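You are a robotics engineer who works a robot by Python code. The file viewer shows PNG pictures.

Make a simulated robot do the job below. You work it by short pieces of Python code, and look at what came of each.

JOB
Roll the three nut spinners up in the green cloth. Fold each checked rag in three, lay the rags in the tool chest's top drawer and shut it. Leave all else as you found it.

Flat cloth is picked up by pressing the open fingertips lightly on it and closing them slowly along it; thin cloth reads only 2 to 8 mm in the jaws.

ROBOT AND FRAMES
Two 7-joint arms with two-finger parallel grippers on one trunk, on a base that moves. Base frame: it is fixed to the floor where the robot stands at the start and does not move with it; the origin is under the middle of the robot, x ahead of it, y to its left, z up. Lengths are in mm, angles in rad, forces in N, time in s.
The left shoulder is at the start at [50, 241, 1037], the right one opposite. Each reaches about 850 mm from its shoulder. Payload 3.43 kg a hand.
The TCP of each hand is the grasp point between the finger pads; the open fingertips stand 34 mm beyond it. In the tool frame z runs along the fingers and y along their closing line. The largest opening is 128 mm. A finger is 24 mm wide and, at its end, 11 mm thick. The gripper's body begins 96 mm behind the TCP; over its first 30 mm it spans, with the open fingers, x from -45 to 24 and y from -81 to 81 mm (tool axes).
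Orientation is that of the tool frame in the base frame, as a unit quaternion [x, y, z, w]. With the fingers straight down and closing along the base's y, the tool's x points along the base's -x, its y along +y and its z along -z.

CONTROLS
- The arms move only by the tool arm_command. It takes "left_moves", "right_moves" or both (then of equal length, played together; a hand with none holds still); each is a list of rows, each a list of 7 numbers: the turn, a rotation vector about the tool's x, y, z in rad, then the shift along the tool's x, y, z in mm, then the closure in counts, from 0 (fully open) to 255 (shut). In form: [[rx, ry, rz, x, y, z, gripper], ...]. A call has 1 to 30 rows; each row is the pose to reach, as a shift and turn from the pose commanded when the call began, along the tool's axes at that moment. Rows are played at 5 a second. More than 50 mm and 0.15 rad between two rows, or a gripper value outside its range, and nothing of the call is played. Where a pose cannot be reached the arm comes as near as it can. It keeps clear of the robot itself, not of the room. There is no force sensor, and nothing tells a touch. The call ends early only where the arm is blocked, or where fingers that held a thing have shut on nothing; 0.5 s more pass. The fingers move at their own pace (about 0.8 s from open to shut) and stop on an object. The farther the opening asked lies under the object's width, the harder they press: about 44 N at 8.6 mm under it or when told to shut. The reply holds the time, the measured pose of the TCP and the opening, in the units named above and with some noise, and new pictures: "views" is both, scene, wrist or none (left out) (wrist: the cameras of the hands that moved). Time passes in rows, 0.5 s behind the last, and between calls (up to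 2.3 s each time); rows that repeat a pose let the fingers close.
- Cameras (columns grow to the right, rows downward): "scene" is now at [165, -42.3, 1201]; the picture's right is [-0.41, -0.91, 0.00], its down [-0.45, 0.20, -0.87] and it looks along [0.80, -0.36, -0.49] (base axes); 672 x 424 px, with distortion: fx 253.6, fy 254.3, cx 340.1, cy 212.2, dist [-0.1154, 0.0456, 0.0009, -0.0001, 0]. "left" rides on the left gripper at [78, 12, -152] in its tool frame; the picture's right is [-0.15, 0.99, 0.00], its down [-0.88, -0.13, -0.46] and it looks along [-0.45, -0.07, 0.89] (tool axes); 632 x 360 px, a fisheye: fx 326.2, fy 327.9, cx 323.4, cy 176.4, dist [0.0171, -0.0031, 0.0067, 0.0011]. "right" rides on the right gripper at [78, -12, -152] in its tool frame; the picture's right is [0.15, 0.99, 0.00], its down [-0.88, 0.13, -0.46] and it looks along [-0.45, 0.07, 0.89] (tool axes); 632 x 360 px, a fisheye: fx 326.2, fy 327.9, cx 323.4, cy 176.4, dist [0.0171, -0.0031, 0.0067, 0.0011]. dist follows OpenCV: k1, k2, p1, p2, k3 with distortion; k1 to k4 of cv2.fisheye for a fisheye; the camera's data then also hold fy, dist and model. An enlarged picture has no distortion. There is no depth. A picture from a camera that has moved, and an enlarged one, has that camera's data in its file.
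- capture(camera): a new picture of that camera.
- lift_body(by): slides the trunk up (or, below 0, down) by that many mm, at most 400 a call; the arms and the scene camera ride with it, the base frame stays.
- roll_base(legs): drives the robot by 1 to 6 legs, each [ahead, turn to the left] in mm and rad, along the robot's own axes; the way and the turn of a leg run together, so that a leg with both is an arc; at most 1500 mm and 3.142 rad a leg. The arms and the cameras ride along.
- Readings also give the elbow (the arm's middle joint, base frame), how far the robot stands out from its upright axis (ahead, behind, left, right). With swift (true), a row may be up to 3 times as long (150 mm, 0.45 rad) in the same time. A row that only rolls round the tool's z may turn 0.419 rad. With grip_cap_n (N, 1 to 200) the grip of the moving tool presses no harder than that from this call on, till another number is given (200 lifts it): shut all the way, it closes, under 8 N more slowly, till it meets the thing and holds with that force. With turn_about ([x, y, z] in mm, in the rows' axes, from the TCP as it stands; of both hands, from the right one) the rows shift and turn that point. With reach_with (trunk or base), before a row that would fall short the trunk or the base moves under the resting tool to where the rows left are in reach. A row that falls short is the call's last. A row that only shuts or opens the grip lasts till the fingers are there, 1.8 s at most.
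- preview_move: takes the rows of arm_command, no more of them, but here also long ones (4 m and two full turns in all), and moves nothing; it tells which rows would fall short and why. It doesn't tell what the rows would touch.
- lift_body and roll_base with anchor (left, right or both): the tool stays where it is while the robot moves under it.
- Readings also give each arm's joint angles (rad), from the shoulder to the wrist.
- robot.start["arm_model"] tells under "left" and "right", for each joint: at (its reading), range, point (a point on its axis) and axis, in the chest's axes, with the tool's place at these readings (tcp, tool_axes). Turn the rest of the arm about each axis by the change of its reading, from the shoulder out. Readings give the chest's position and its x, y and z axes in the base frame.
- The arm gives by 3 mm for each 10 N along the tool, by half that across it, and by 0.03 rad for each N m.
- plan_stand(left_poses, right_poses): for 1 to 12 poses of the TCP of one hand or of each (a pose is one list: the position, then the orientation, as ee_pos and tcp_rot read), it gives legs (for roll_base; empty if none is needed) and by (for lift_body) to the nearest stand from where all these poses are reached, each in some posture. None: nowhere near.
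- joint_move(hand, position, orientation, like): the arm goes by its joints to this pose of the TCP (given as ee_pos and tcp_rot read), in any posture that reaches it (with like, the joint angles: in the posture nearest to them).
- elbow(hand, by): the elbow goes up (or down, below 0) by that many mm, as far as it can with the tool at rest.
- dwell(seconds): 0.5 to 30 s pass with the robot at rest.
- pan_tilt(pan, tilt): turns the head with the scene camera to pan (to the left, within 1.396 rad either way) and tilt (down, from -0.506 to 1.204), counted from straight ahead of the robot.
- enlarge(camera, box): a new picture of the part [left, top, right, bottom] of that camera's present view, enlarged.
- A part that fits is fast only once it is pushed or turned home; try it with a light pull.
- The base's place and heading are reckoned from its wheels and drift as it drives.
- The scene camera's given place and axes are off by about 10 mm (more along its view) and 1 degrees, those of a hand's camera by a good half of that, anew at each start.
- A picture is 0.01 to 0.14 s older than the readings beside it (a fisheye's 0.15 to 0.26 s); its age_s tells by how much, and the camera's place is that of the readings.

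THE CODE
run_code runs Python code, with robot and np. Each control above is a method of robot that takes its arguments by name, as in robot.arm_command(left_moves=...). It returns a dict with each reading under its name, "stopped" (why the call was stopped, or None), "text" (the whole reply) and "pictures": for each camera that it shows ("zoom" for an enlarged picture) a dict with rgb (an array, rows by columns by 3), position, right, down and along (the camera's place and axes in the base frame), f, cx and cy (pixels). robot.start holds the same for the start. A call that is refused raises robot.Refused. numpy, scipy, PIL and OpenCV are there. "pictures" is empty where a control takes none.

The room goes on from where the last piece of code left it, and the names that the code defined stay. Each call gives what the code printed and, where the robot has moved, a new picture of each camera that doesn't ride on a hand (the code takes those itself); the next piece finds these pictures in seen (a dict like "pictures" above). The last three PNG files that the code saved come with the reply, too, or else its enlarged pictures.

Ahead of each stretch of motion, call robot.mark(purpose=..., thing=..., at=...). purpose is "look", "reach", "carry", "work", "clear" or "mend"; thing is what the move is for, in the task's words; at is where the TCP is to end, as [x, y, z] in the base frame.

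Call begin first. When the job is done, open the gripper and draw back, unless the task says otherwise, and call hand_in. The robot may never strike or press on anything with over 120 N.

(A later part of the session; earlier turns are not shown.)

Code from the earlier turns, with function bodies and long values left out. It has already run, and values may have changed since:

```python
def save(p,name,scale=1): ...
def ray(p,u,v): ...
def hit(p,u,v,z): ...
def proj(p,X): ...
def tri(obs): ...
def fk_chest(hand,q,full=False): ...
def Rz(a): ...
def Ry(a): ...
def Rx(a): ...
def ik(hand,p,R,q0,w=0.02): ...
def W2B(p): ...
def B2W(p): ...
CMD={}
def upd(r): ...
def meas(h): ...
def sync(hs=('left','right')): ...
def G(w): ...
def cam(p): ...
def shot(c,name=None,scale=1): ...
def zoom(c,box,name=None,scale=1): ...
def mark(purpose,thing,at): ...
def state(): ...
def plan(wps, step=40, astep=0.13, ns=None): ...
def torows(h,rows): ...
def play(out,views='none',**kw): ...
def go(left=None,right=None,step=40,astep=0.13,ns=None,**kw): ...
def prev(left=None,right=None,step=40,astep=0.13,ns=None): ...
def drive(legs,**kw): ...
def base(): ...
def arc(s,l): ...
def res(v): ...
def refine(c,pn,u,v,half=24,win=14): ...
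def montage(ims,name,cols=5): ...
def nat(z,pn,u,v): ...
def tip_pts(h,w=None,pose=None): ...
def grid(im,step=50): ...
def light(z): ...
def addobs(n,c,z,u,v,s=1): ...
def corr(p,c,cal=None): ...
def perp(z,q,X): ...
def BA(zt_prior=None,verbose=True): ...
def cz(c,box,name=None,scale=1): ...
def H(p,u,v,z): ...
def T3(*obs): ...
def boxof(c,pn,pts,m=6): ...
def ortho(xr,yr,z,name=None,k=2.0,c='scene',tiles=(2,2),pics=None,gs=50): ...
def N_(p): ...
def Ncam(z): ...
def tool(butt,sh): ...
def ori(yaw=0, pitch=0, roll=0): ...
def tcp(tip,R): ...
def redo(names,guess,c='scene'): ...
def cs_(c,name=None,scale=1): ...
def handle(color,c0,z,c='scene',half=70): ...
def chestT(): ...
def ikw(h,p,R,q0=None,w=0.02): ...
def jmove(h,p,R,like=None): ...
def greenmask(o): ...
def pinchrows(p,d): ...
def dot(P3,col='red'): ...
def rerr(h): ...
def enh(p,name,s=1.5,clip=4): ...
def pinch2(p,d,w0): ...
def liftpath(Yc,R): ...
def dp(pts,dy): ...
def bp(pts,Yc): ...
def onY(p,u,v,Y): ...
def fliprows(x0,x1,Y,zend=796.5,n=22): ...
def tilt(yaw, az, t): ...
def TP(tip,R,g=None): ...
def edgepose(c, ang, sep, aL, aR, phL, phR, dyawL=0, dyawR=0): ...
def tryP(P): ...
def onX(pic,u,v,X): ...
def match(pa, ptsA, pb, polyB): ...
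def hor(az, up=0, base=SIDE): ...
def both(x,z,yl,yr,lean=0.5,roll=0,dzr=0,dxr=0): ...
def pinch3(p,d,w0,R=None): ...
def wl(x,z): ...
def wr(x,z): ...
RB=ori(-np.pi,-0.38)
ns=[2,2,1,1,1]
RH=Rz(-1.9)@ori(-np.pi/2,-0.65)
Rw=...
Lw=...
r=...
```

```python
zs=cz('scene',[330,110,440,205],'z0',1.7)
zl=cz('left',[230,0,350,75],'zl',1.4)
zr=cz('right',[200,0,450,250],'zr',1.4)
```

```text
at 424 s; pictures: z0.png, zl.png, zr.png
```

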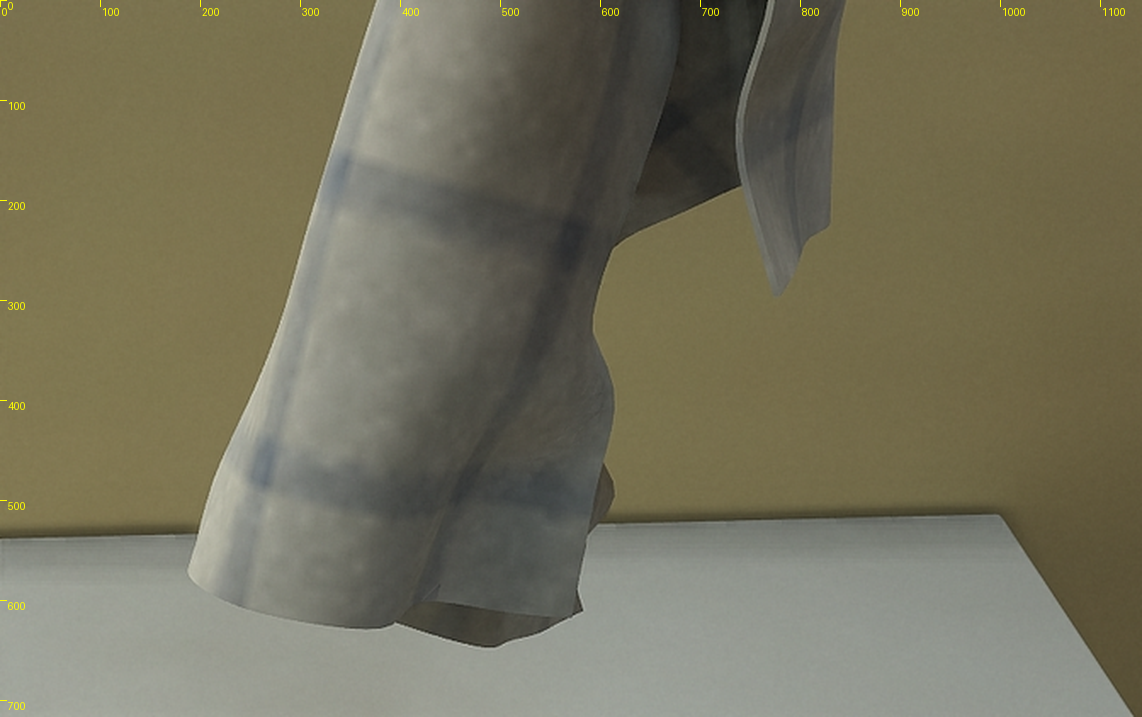

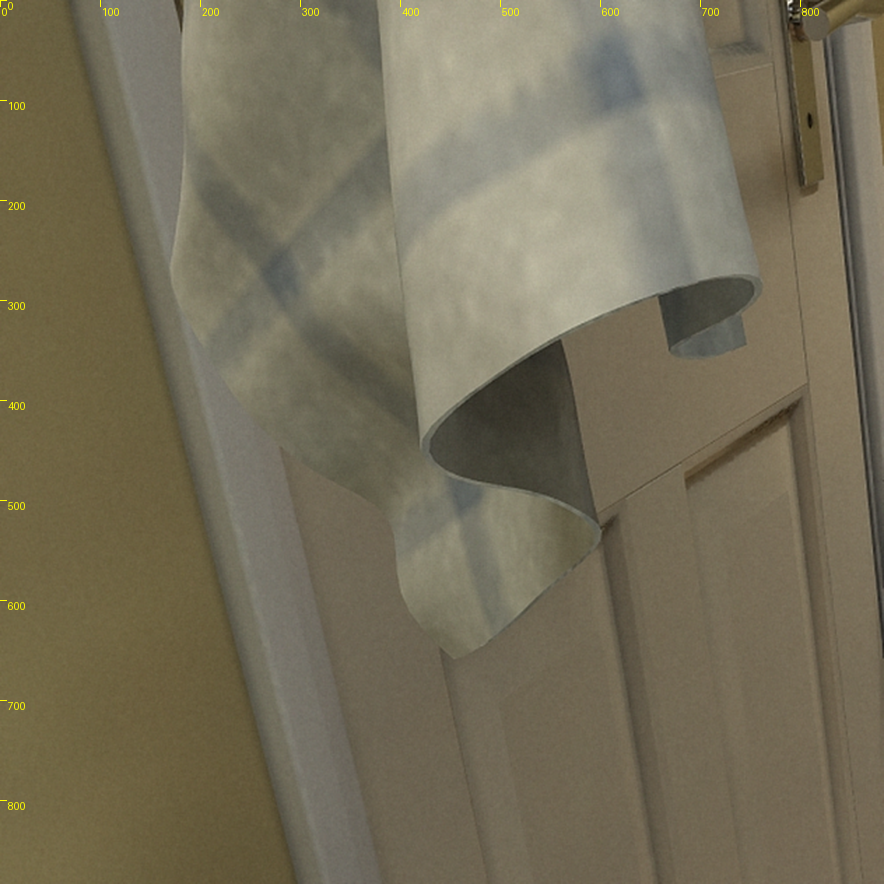

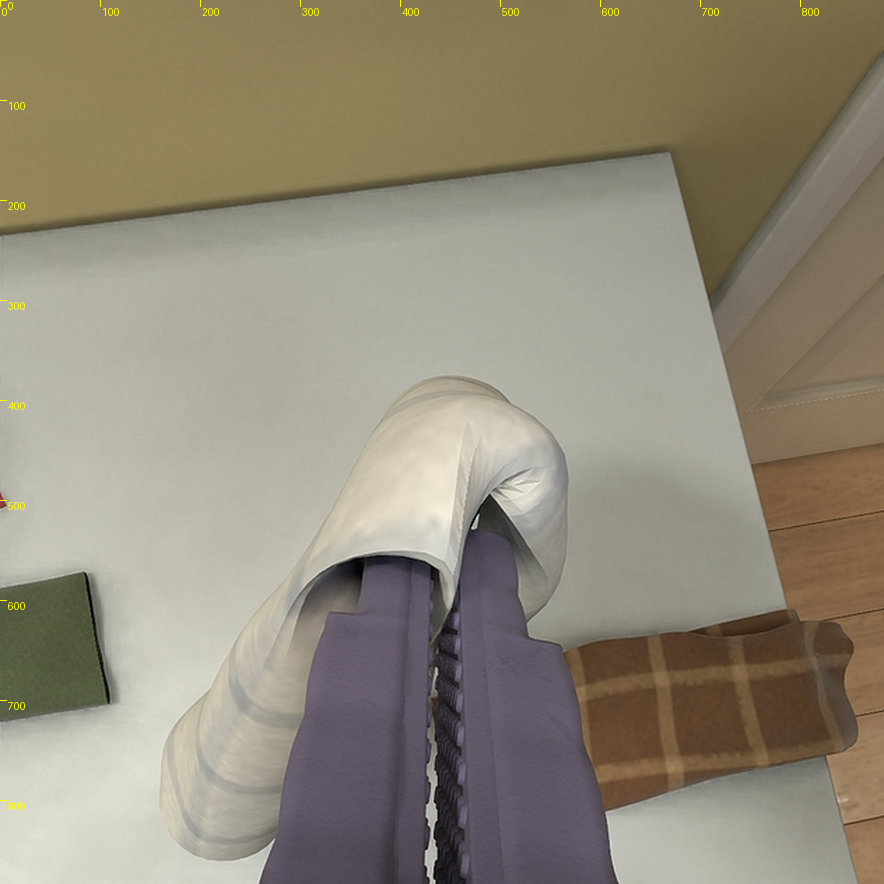

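```python
zs2=cz('scene',[370,25,440,95],'z1',1.8)
zs3=cz('scene',[380,80,440,155],'z2',1.8)
print('K left',T3((zl,746,344),(zs,572,617)))
print('lowest',T3((zl,455,658),(zs,490,647)),T3((zl,455,658),(zs,582,610)))
match(zs,[(440,600),(380,628),(300,622),(190,575)],zl,[(746,344),(700,356),(670,348),(720,320),(760,288),(740,275),(660,293),(560,338),(470,400),(425,445),(450,475),(530,492),(600,530)])
```

```text
K left (array([232.96, -53.96, 980.  ]), [0.9, 0.9])
lowest (array([293.76, -50.11, 932.72]), [1.4, 1.4]) (array([309.42, -75.61, 928.44]), [1.5, 1.5])
(440, 600) [530. 492.] [265.4 -33.  963.9] [0.0, 0.0]
(380, 628) [693. 354.] [226.9 -15.7 983.7] [0.0, 0.0]
(300, 622) [730. 277.] [213.7   0.6 994.7] [0.0, 0.0]
(190, 575) [520. 365.] [237.9  20.3 989.5] [0.0, 0.0]
at 424 s; pictures: z1.png, z2.png
```

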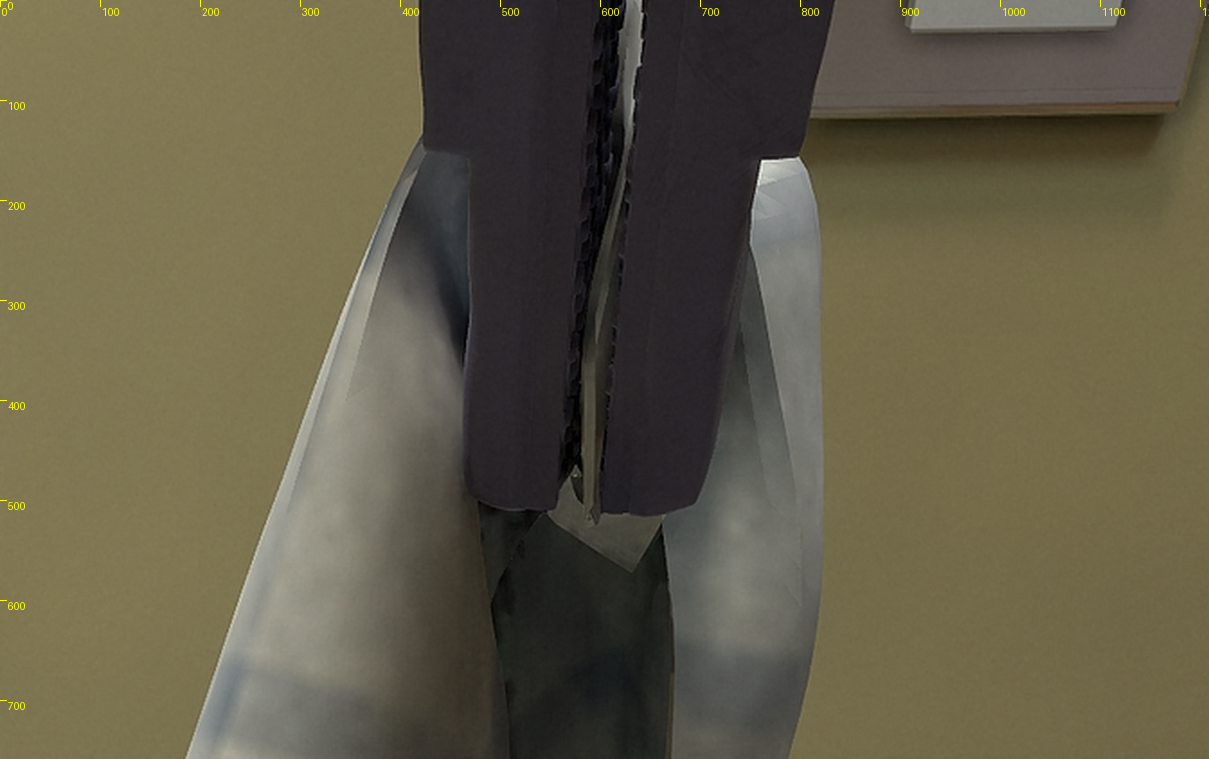

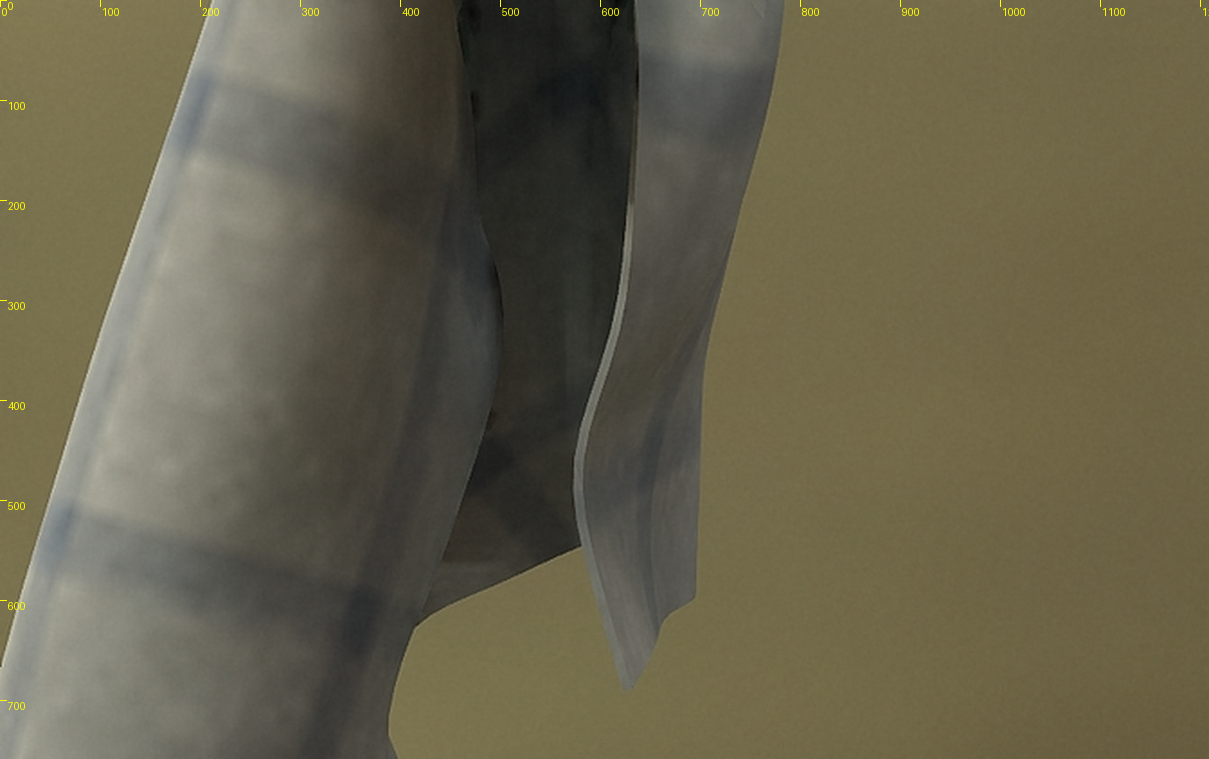

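```python
RH2=Rz(-1.05)@RH
Rw=[TP((240,-95,1120),Rz(-0.5)@RH),TP((225,-120,1095),RH2)]
Lw=[TP((185,100,965),hor(-1.3,-0.05)),TP((180,10,995),hor(-1.3,0),G(24))]
r=prev(left=Lw,right=Rw,astep=0.1)
if 'every row' in r['text']:
    mark('reach','white checked rag',Lw[-1][0])
    r=go(left=Lw,right=Rw,astep=0.1)
    state()
```

```text
11 rows: every row is in reach
NOTE ["left joints allow a turn about the tool's z of: [2.443, -5.76]", "right joints allow a turn about the tool's z of: [1.047, -5.061]"]
left [170.55  42.66 994.9 ] cmd-d [-0.36 -0.1  -0.1 ] rot err 0.003 w 23.2 q [1.578, 1.185, -1.738, 2.306, 0.503, 0.209, -2.189] elb [ -38.  531. 1033.]
right [ 220.37 -100.13 1121.7 ] cmd-d [-0.71 -0.33 -0.37] rot err 0.008 w 3.4 q [2.546, -0.054, -2.112, 1.168, -0.99, 2.007, 2.194] elb [   8. -197. 1285.]
robot [-221.75    7.77] hd -0.004 chest [-223.57    9.79 1035.5 ] t 427.0 stopped None
at 427 s; pictures: scene
```

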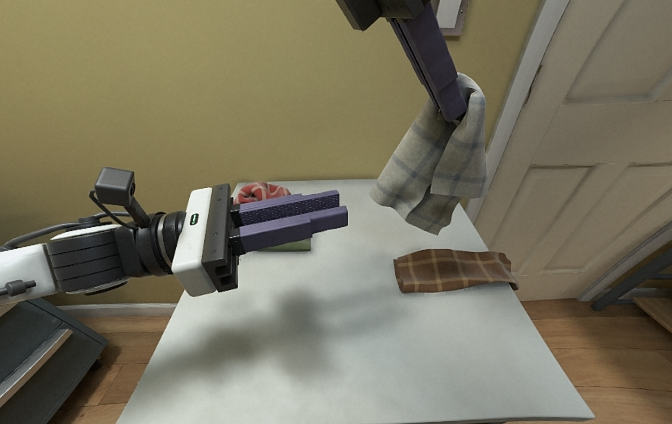

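```python
zs=cz('scene',[360,90,500,240],'z0',1.9)
zl=cz('left',[220,0,420,180],'zl',1.5)
```

```text
at 428 s; pictures: z0.png, zl.png
```

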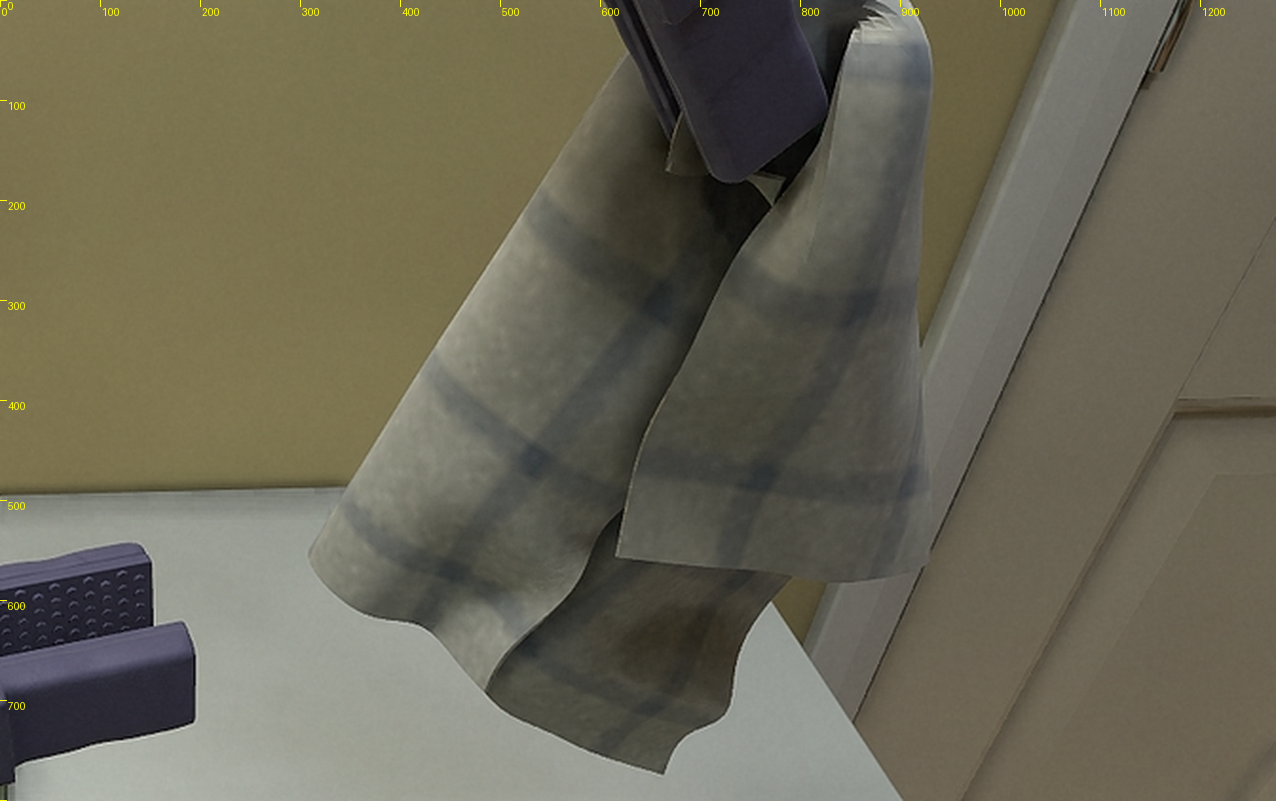

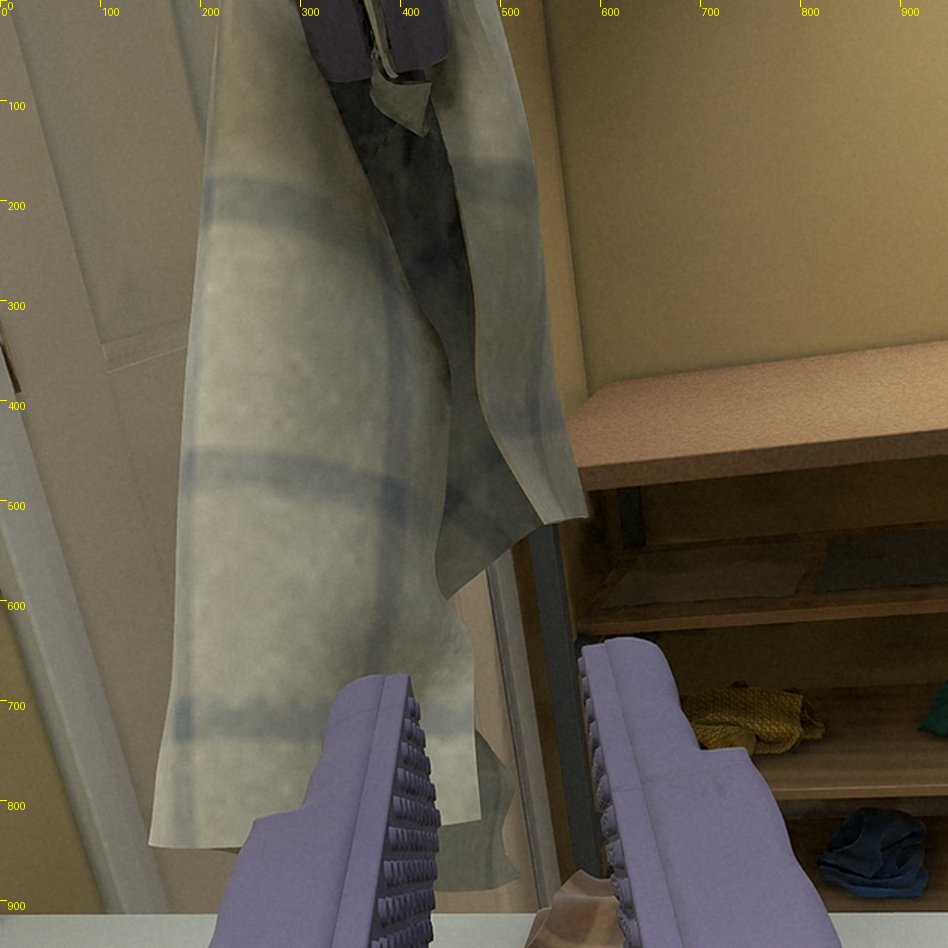

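```python
KB=T3((zl,546,524),(zs,616,556)); print('KB',KB)
print('stripe x',T3((zl,537,420),(zs,757,470)))
match(zs,[(640,455),(680,360),(735,255)],zl,[(546,524),(495,440),(478,390),(470,250),(455,170),(438,110)])
print('bottom far',T3((zl,588,517),(zs,928,565)),T3((zl,575,519),(zs,730,568)))
print('KA',T3((zl,481,820),(zs,486,690)),'KD',T3((zl,518,883),(zs,664,773)))
```

```text
KB (array([ 201.4 , -102.68,  998.74]), [0.8, 0.8])
stripe x (array([ 210.26, -137.17, 1015.98]), [2.3, 2.3])
(640, 455) [485. 410.] [ 212.2 -106.8 1022.4] [0.1, 0.1]
(680, 360) [472. 278.] [ 211.8 -110.2 1048.1] [0.1, 0.1]
(735, 255) [449. 148.] [ 214.8 -117.6 1072.2] [0.1, 0.1]
bottom far (array([ 215.97, -197.  ,  979.35]), [3.9, 3.9]) (array([ 203.02, -134.2 ,  992.2 ]), [1.5, 1.5])
KA (array([221.2 , -83.7 , 937.29]), [1.1, 1.1]) KD (array([ 240.07, -156.77,  880.87]), [2.1, 2.1])
at 428 s; pictures: none, as the robot has not moved
```

```python
RLg=Ry(0.3)@hor(np.radians(-83),0); d=RLg[:,2]
tgt=np.array([205.5,-125,1007.])
Lw=[TP(tgt-55*d,RLg,G(22)),TP(tgt,RLg,G(20)),(None,None,255),(None,None,255)]
ns=[4,3,1,1]
r=prev(left=Lw,ns=ns)
if 'every row' in r['text']:
    mark('reach','white checked rag',Lw[1][0])
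    r=go(left=Lw,ns=ns)
    state()
    zl=cz('left',[220,0,420,180],'zl',1.2)
    zs=cz('scene',[360,90,500,240],'z0',1.5)
```

```text
9 rows: every row is in reach
NOTE ["left joints allow a turn about the tool's z of: [2.793, -5.411]"]
left [ 201.91  -90.9  1008.3 ] cmd-d [0.37 0.35 0.08] rot err 0.003 w 1.9 q [1.67, 0.665, -1.749, 1.995, 0.67, 0.168, -1.93] elb [  82.  427. 1058.]
right [ 220.38 -100.23 1121.9 ] cmd-d [-0.7  -0.43 -0.17] rot err 0.010 w 3.4 q [2.546, -0.054, -2.112, 1.169, -0.99, 2.005, 2.194] elb [   8. -197. 1286.]
robot [-221.75    7.77] hd -0.004 chest [-223.67    9.78 1035.9 ] t 430.9 stopped None
at 432 s; pictures: scene, zl.png, z0.png
```

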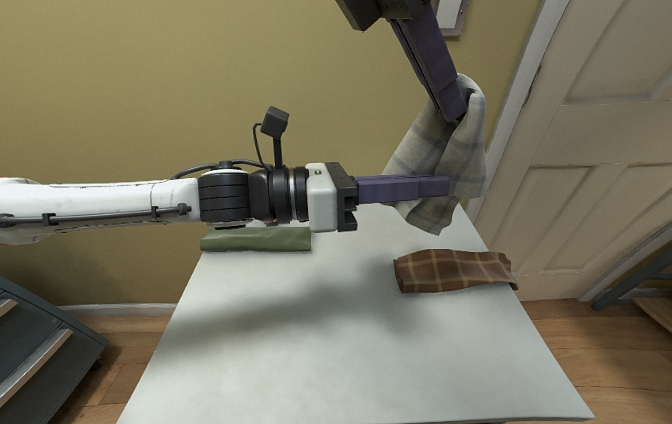

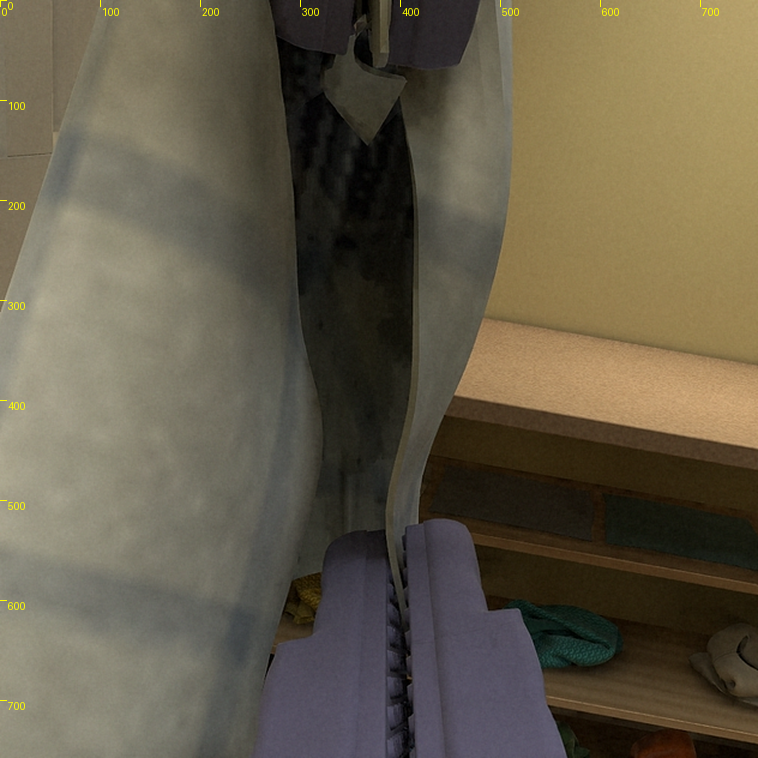

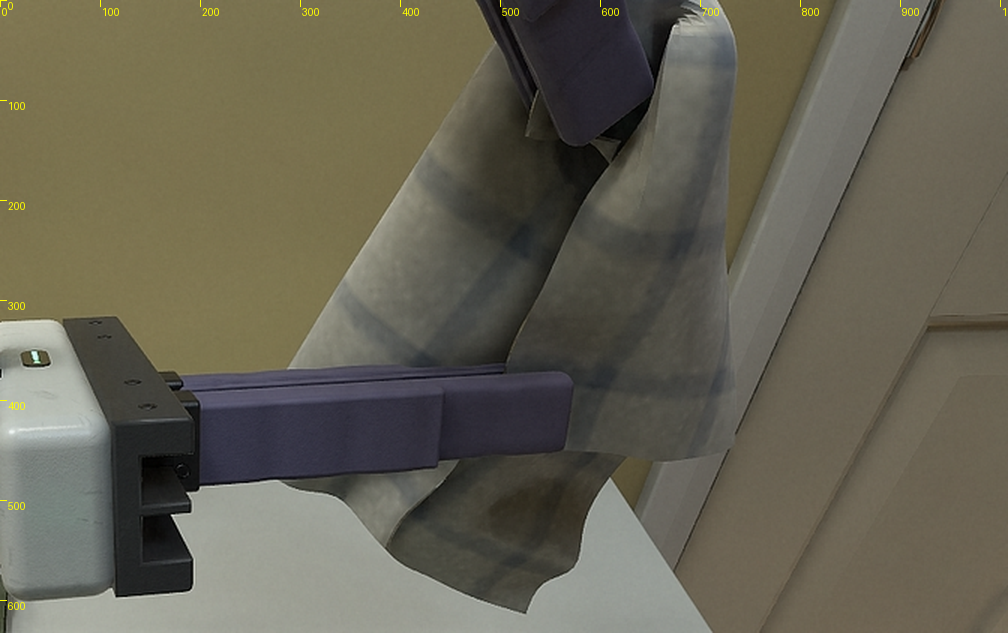

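```python
def horR(az,up=0): return hor(az,up)
Rw=[TP((235,-125,1110),Rz(0.9)@RH2),TP((245,-130,1125),Rz(1.6)@RH2),TP((245,-125,1130),Rz(2.3)@RH2)]
Lw=[TP((205,-100,1030),Ry(0.2)@hor(-1.48,-0.1)),TP((208,-65,1075),Ry(0.1)@hor(-1.52,-0.35)),TP((212,-42,1120),hor(-1.57,-0.6))]
for a,b in zip(Lw,Rw): print(np.linalg.norm(a[0]+34*a[1][:,2]-b[0]-34*b[1][:,2]))
R3=Rw[-1][1]
Rw2=[(None,None,G(40)),(None,None,G(40)),TP((225,-190,1130),Rz(0.4)@R3,G(40)),TP((200,-215,1040),hor(np.pi/2-0.1,-0.5),G(24)),TP((195,-185,980),hor(np.pi/2-0.1,-0.1),G(24))]
Lw2=[(None,None,None),(None,None,None),TP((212,-25,1128),hor(-1.57,-0.7)),TP((212,-5,1130),hor(-1.57,-0.8)),(None,None,None)]
r=prev(left=Lw+Lw2,right=Rw+Rw2)
if 'every row' in r['text']:
    mark('work','white checked rag',Lw[-1][0])
    r=go(left=Lw+Lw2[:2],right=Rw+Rw2[:2],ns=[None]*3+[1,1])
    mark('reach','white checked rag',Rw2[-1][0])
    r=go(left=Lw2[2:],right=Rw2[2:])
    state()
```

```text
89.02246907382423
89.96666049153986
89.87769467448528
33 rows: every row is in reach
NOTE ["left joints allow a turn about the tool's z of: [2.618, -4.363]", "right joints allow a turn about the tool's z of: [3.316, -3.142]"]
NOTE ["left joints allow a turn about the tool's z of: [2.443, -4.189]", "right joints allow a turn about the tool's z of: [4.712, -1.396]"]
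left [ 212.08   18.55 1154.5 ] cmd-d [ 0.1  -0.14  0.11] rot err 0.002 w 1.9 q [2.581, 0.468, -2.154, 1.435, -0.14, 1.182, -0.895] elb [ -13.  375. 1271.]
right [ 192.05 -218.72  982.  ] cmd-d [ 0.43 -0.06 -1.39] rot err 0.009 w 24.3 q [1.503, 1.452, -1.597, 1.806, -0.089, 1.115, -1.627] elb [-119. -537. 1031.]
robot [-221.75    7.77] hd -0.004 chest [-223.56    9.69 1035.5 ] t 439.2 stopped None
at 439 s; pictures: scene
```

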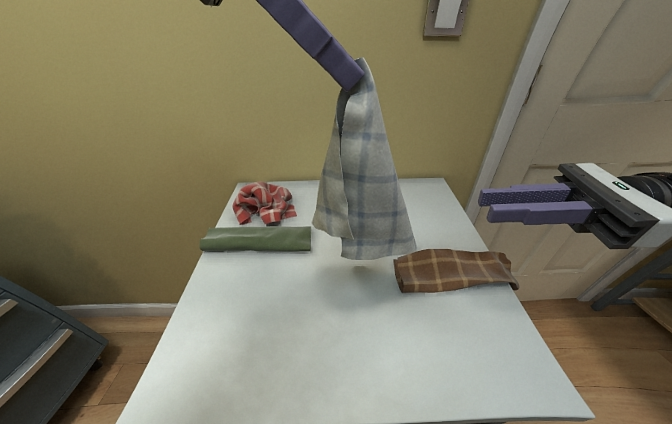

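```python
zs=cz('scene',[290,50,440,275],'z0',2)
zr=cz('right',[220,0,440,200],'zr',1.5)
zl=cz('left',[220,20,440,240],'zl',1.2)
```

```text
at 443 s; pictures: z0.png, zr.png, zl.png
```

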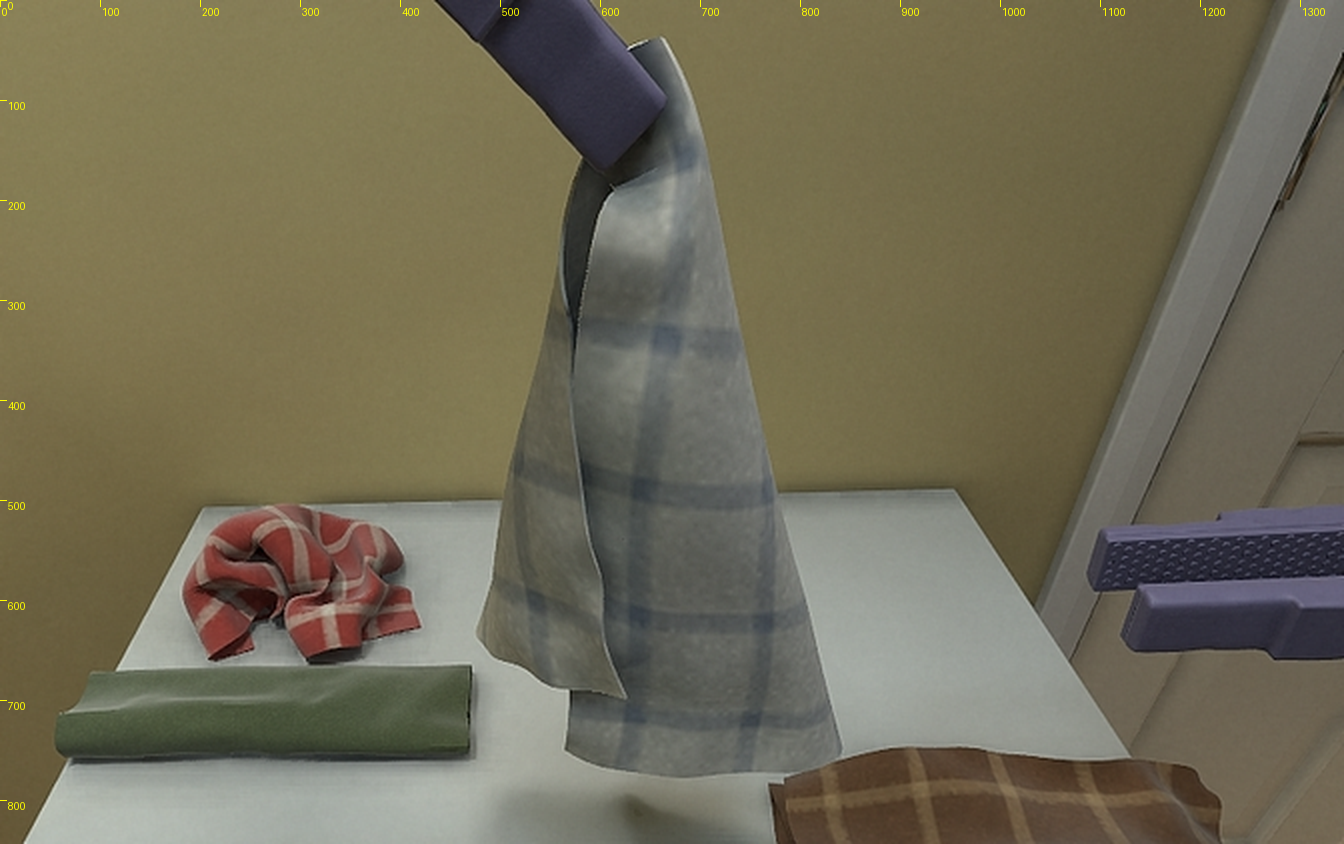

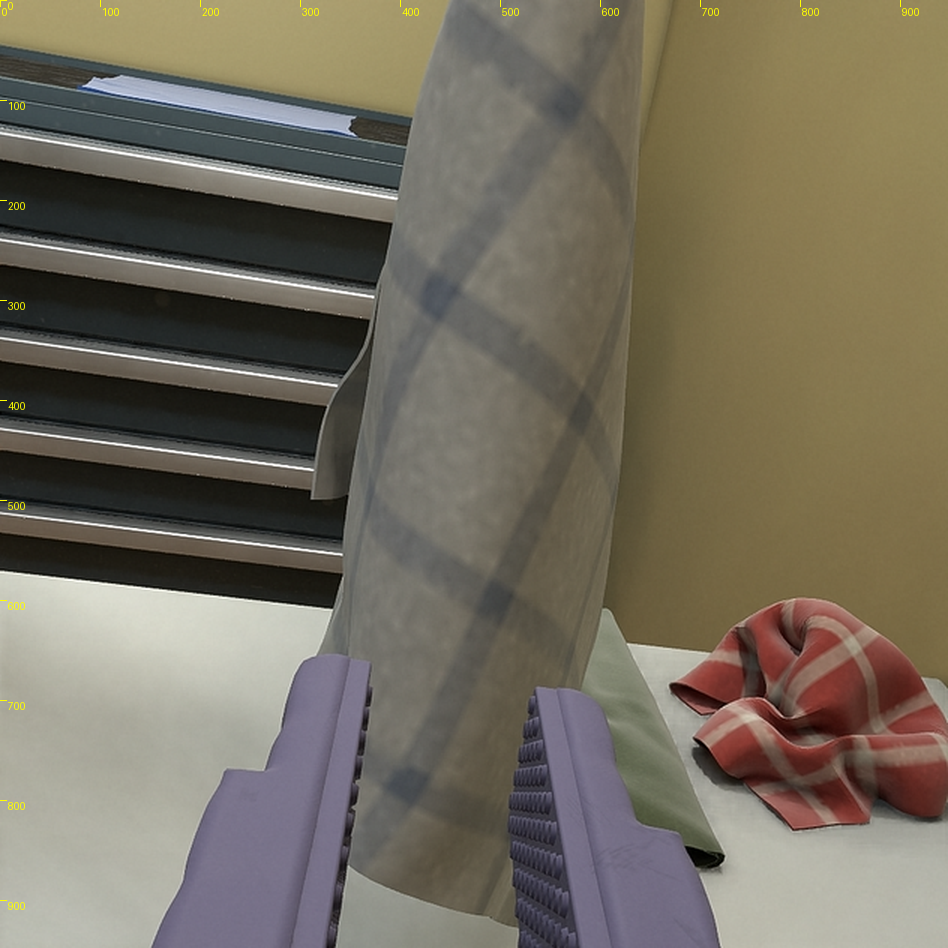

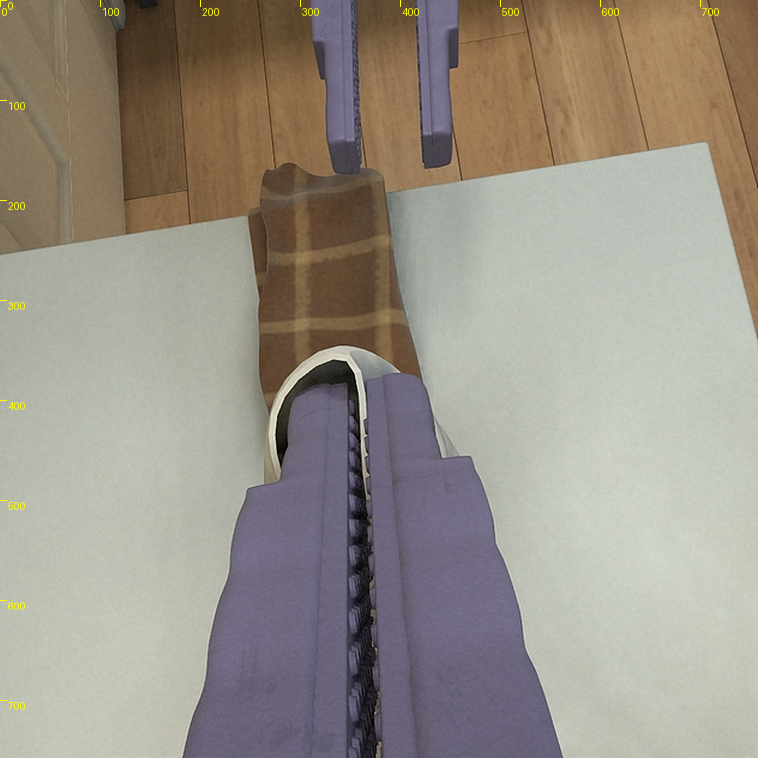

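```python
Rl=CMD['left'][1]
base_t=lambda t: hor(-1.57,-t)
Lw=[TP((212,-5,1130),base_t(0.85)@Rz(1.2)),TP((215,-5,1125),base_t(0.92)@Rz(2.35))]
r=prev(left=Lw,astep=0.14)
if 'every row' in r['text']:
    mark('work','white checked rag',Lw[-1][0])
    r=go(left=Lw,astep=0.14)
    state()
```

```text
18 rows: every row is in reach
NOTE ["left joints allow a turn about the tool's z of: [0.175, -6.283]"]
left [ 215.19   15.76 1152.2 ] cmd-d [0.21 0.16 0.15] rot err 0.004 w 1.9 q [2.274, 0.476, -1.635, 1.347, -0.637, 1.4, -2.913] elb [  44.  375. 1219.]
right [ 192.06 -218.82  982.5 ] cmd-d [ 0.44 -0.16 -0.89] rot err 0.005 w 24.3 q [1.504, 1.452, -1.597, 1.805, -0.094, 1.115, -1.623] elb [-119. -537. 1032.]
robot [-221.75    7.77] hd -0.004 chest [-223.57    9.79 1036.  ] t 446.8 stopped None
at 447 s; pictures: scene
```

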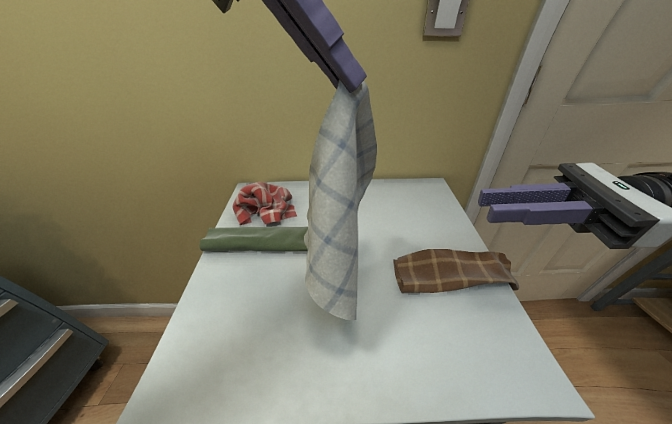

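```python
zs=cz('scene',[280,50,440,290],'z0',2)
zr=cz('right',[220,0,440,200],'zr',1.5)
zl=cs_('left','l0',1.6)
```

```text
at 450 s; pictures: z0.png, zr.png, l0.png
```

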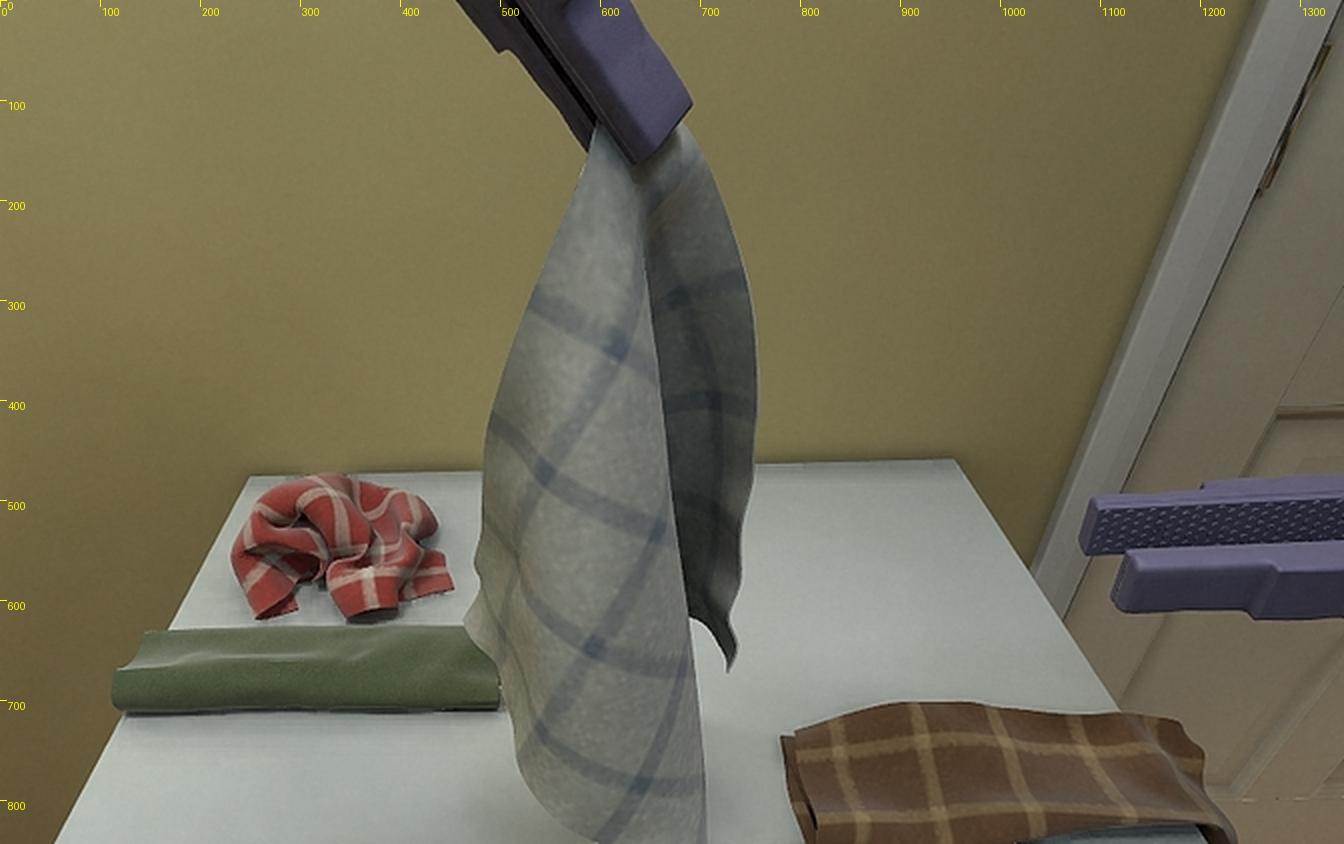

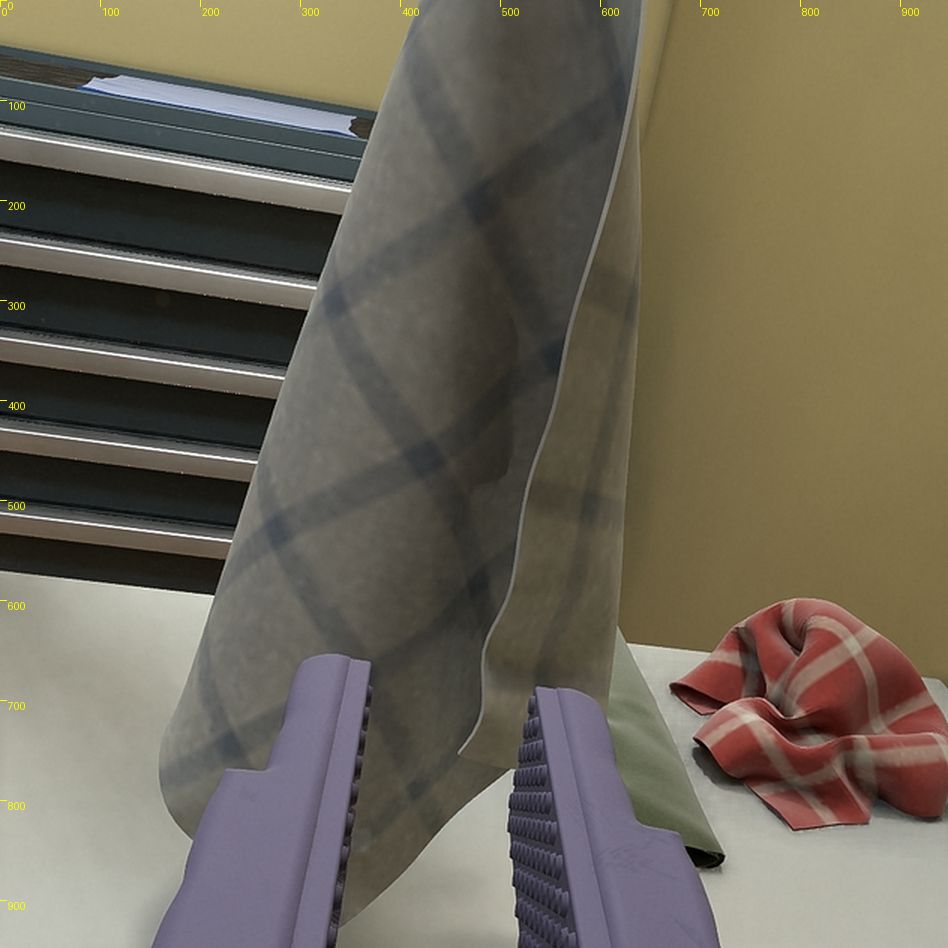

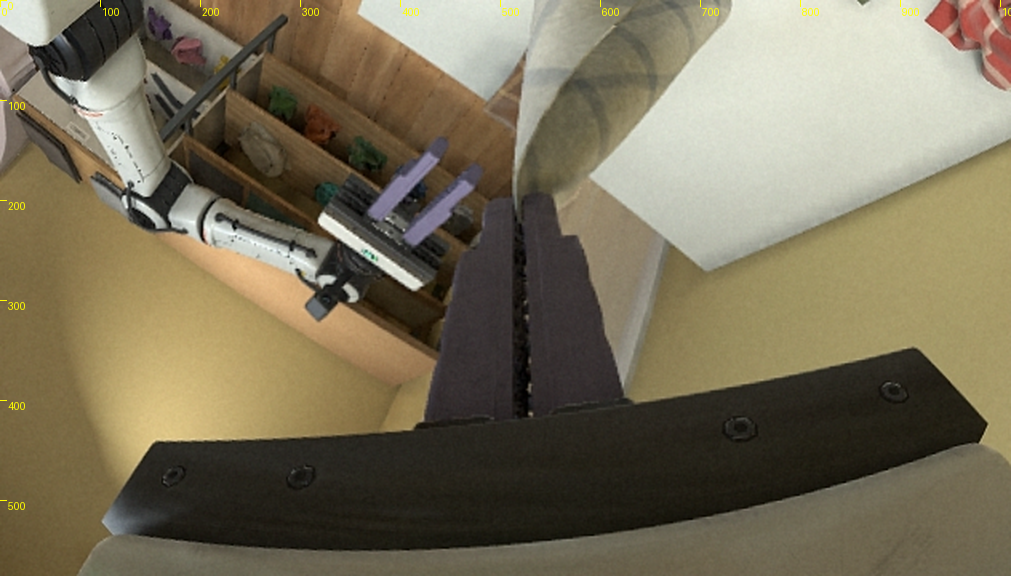

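```python
KD=T3((zr,459,753),(zs,728,672)); print('KD',KD)
tipL=CMD['left'][0]+34*CMD['left'][1][:,2]; print(tipL, np.linalg.norm(KD[0]-tipL))
match(zs,[(737,650),(740,590),(742,530),(755,450),(756,350),(742,270),(715,180)],zr,[(459,753),(480,720),(484,650),(510,590),(527,490),(550,410),(575,310),(605,220),(630,110),(645,0)])
print('bottom hem'); match(zs,[(715,640),(700,622)],zr,[(459,753),(512,768),(530,775)])
print('stripes',T3((zr,430,457),(zs,700,530)))
zs2=cz('scene',[280,180,400,335],'z1',1.7)
```

```text
KD (array([222.25, -46.72, 896.58]), [2.0, 2.0])
[ 215.   -5. 1125.] 232.3121484567945
(737, 650) [468. 738.] [224.7 -51.1 905.8] [0.1, 0.1]
(740, 590) [495. 624.] [226.4 -49.3 941.2] [0.0, 0.0]
(742, 530) [524. 510.] [228.4 -47.3 972.9] [0.0, 0.0]
(755, 450) [561. 366.] [ 230.4  -49.1 1010.3] [0.2, 0.2]
(756, 350) [614. 180.] [ 234.5  -45.8 1050.9] [0.0, 0.0]
(742, 270) [641.  31.] [ 235.5  -37.8 1080.1] [0.2, 0.2]
(715, 180) [644.   4.] [ 240.4  -26.2 1096.5] [11.8, 11.8]
bottom hem
(715, 640) [529. 774.] [246.1 -44.8 892.1] [0.2, 0.2]
(700, 622) [529. 775.] [250.9 -39.3 893.1] [5.5, 5.5]
stripes (array([207.63, -27.38, 981.91]), [5.4, 5.4])
at 452 s; pictures: z1.png
```

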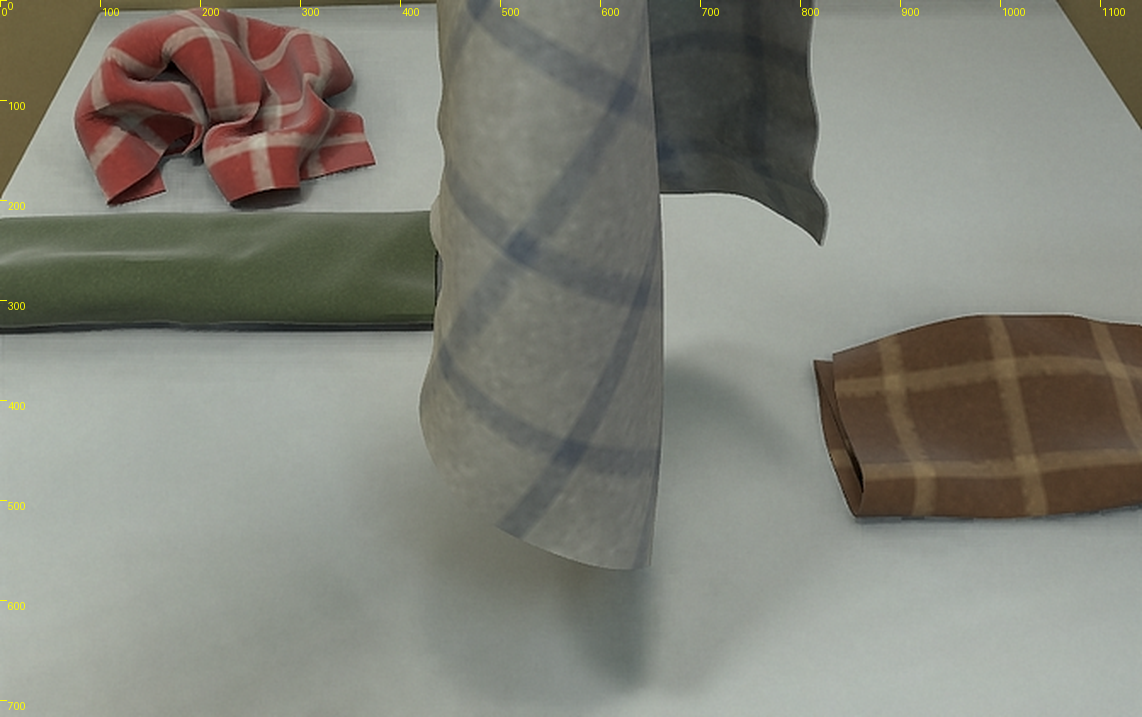

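```python
Rl=CMD['left'][1].copy()
Lw=[TP((232,40,1127),Rz(1.1)@Rl),TP((245,95,1127),Rz(2.3)@Rl)]
Rw=[TP((190,-150,965),hor(1.3,-0.05),G(24)),TP((180,-80,945),hor(1.2,0),G(24))]
r=prev(left=Lw,right=Rw,astep=0.12)
if 'every row' in r['text']:
    mark('reach','white checked rag',Rw[-1][0])
    r=go(left=Lw,right=Rw,astep=0.12)
    state()
```

```text
20 rows: every row is in reach
NOTE ["left joints allow a turn about the tool's z of: [2.443, -3.84]", "right joints allow a turn about the tool's z of: [5.411, -0.873]"]
left [ 229.87   81.14 1153.8 ] cmd-d [ 0.22 -0.12 -0.25] rot err 0.004 w 1.9 q [2.662, 0.044, -1.979, 1.342, -1.094, 1.765, -0.614] elb [ -23.  246. 1307.]
right [ 167.56 -111.39  944.9 ] cmd-d [-0.12  0.3  -0.1 ] rot err 0.008 w 24.3 q [1.29, 1.459, -1.637, 2.281, 0.328, 0.428, -2.197] elb [-123. -538. 1019.]
robot [-221.75    7.77] hd -0.004 chest [-223.66    9.68 1035.5 ] t 458.3 stopped None
at 458 s; pictures: scene
```

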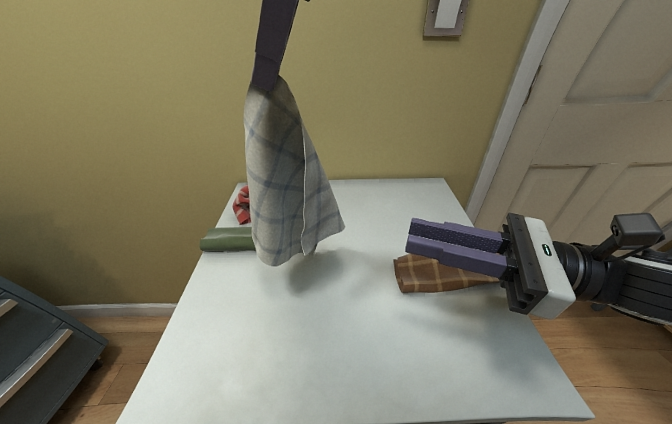

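```python
zs=cz('scene',[225,70,365,280],'z0',2)
zr=cz('right',[220,0,440,200],'zr',1.5)
zl=cs_('left','l0',1.4)
```

```text
at 461 s; pictures: z0.png, zr.png, l0.png
```

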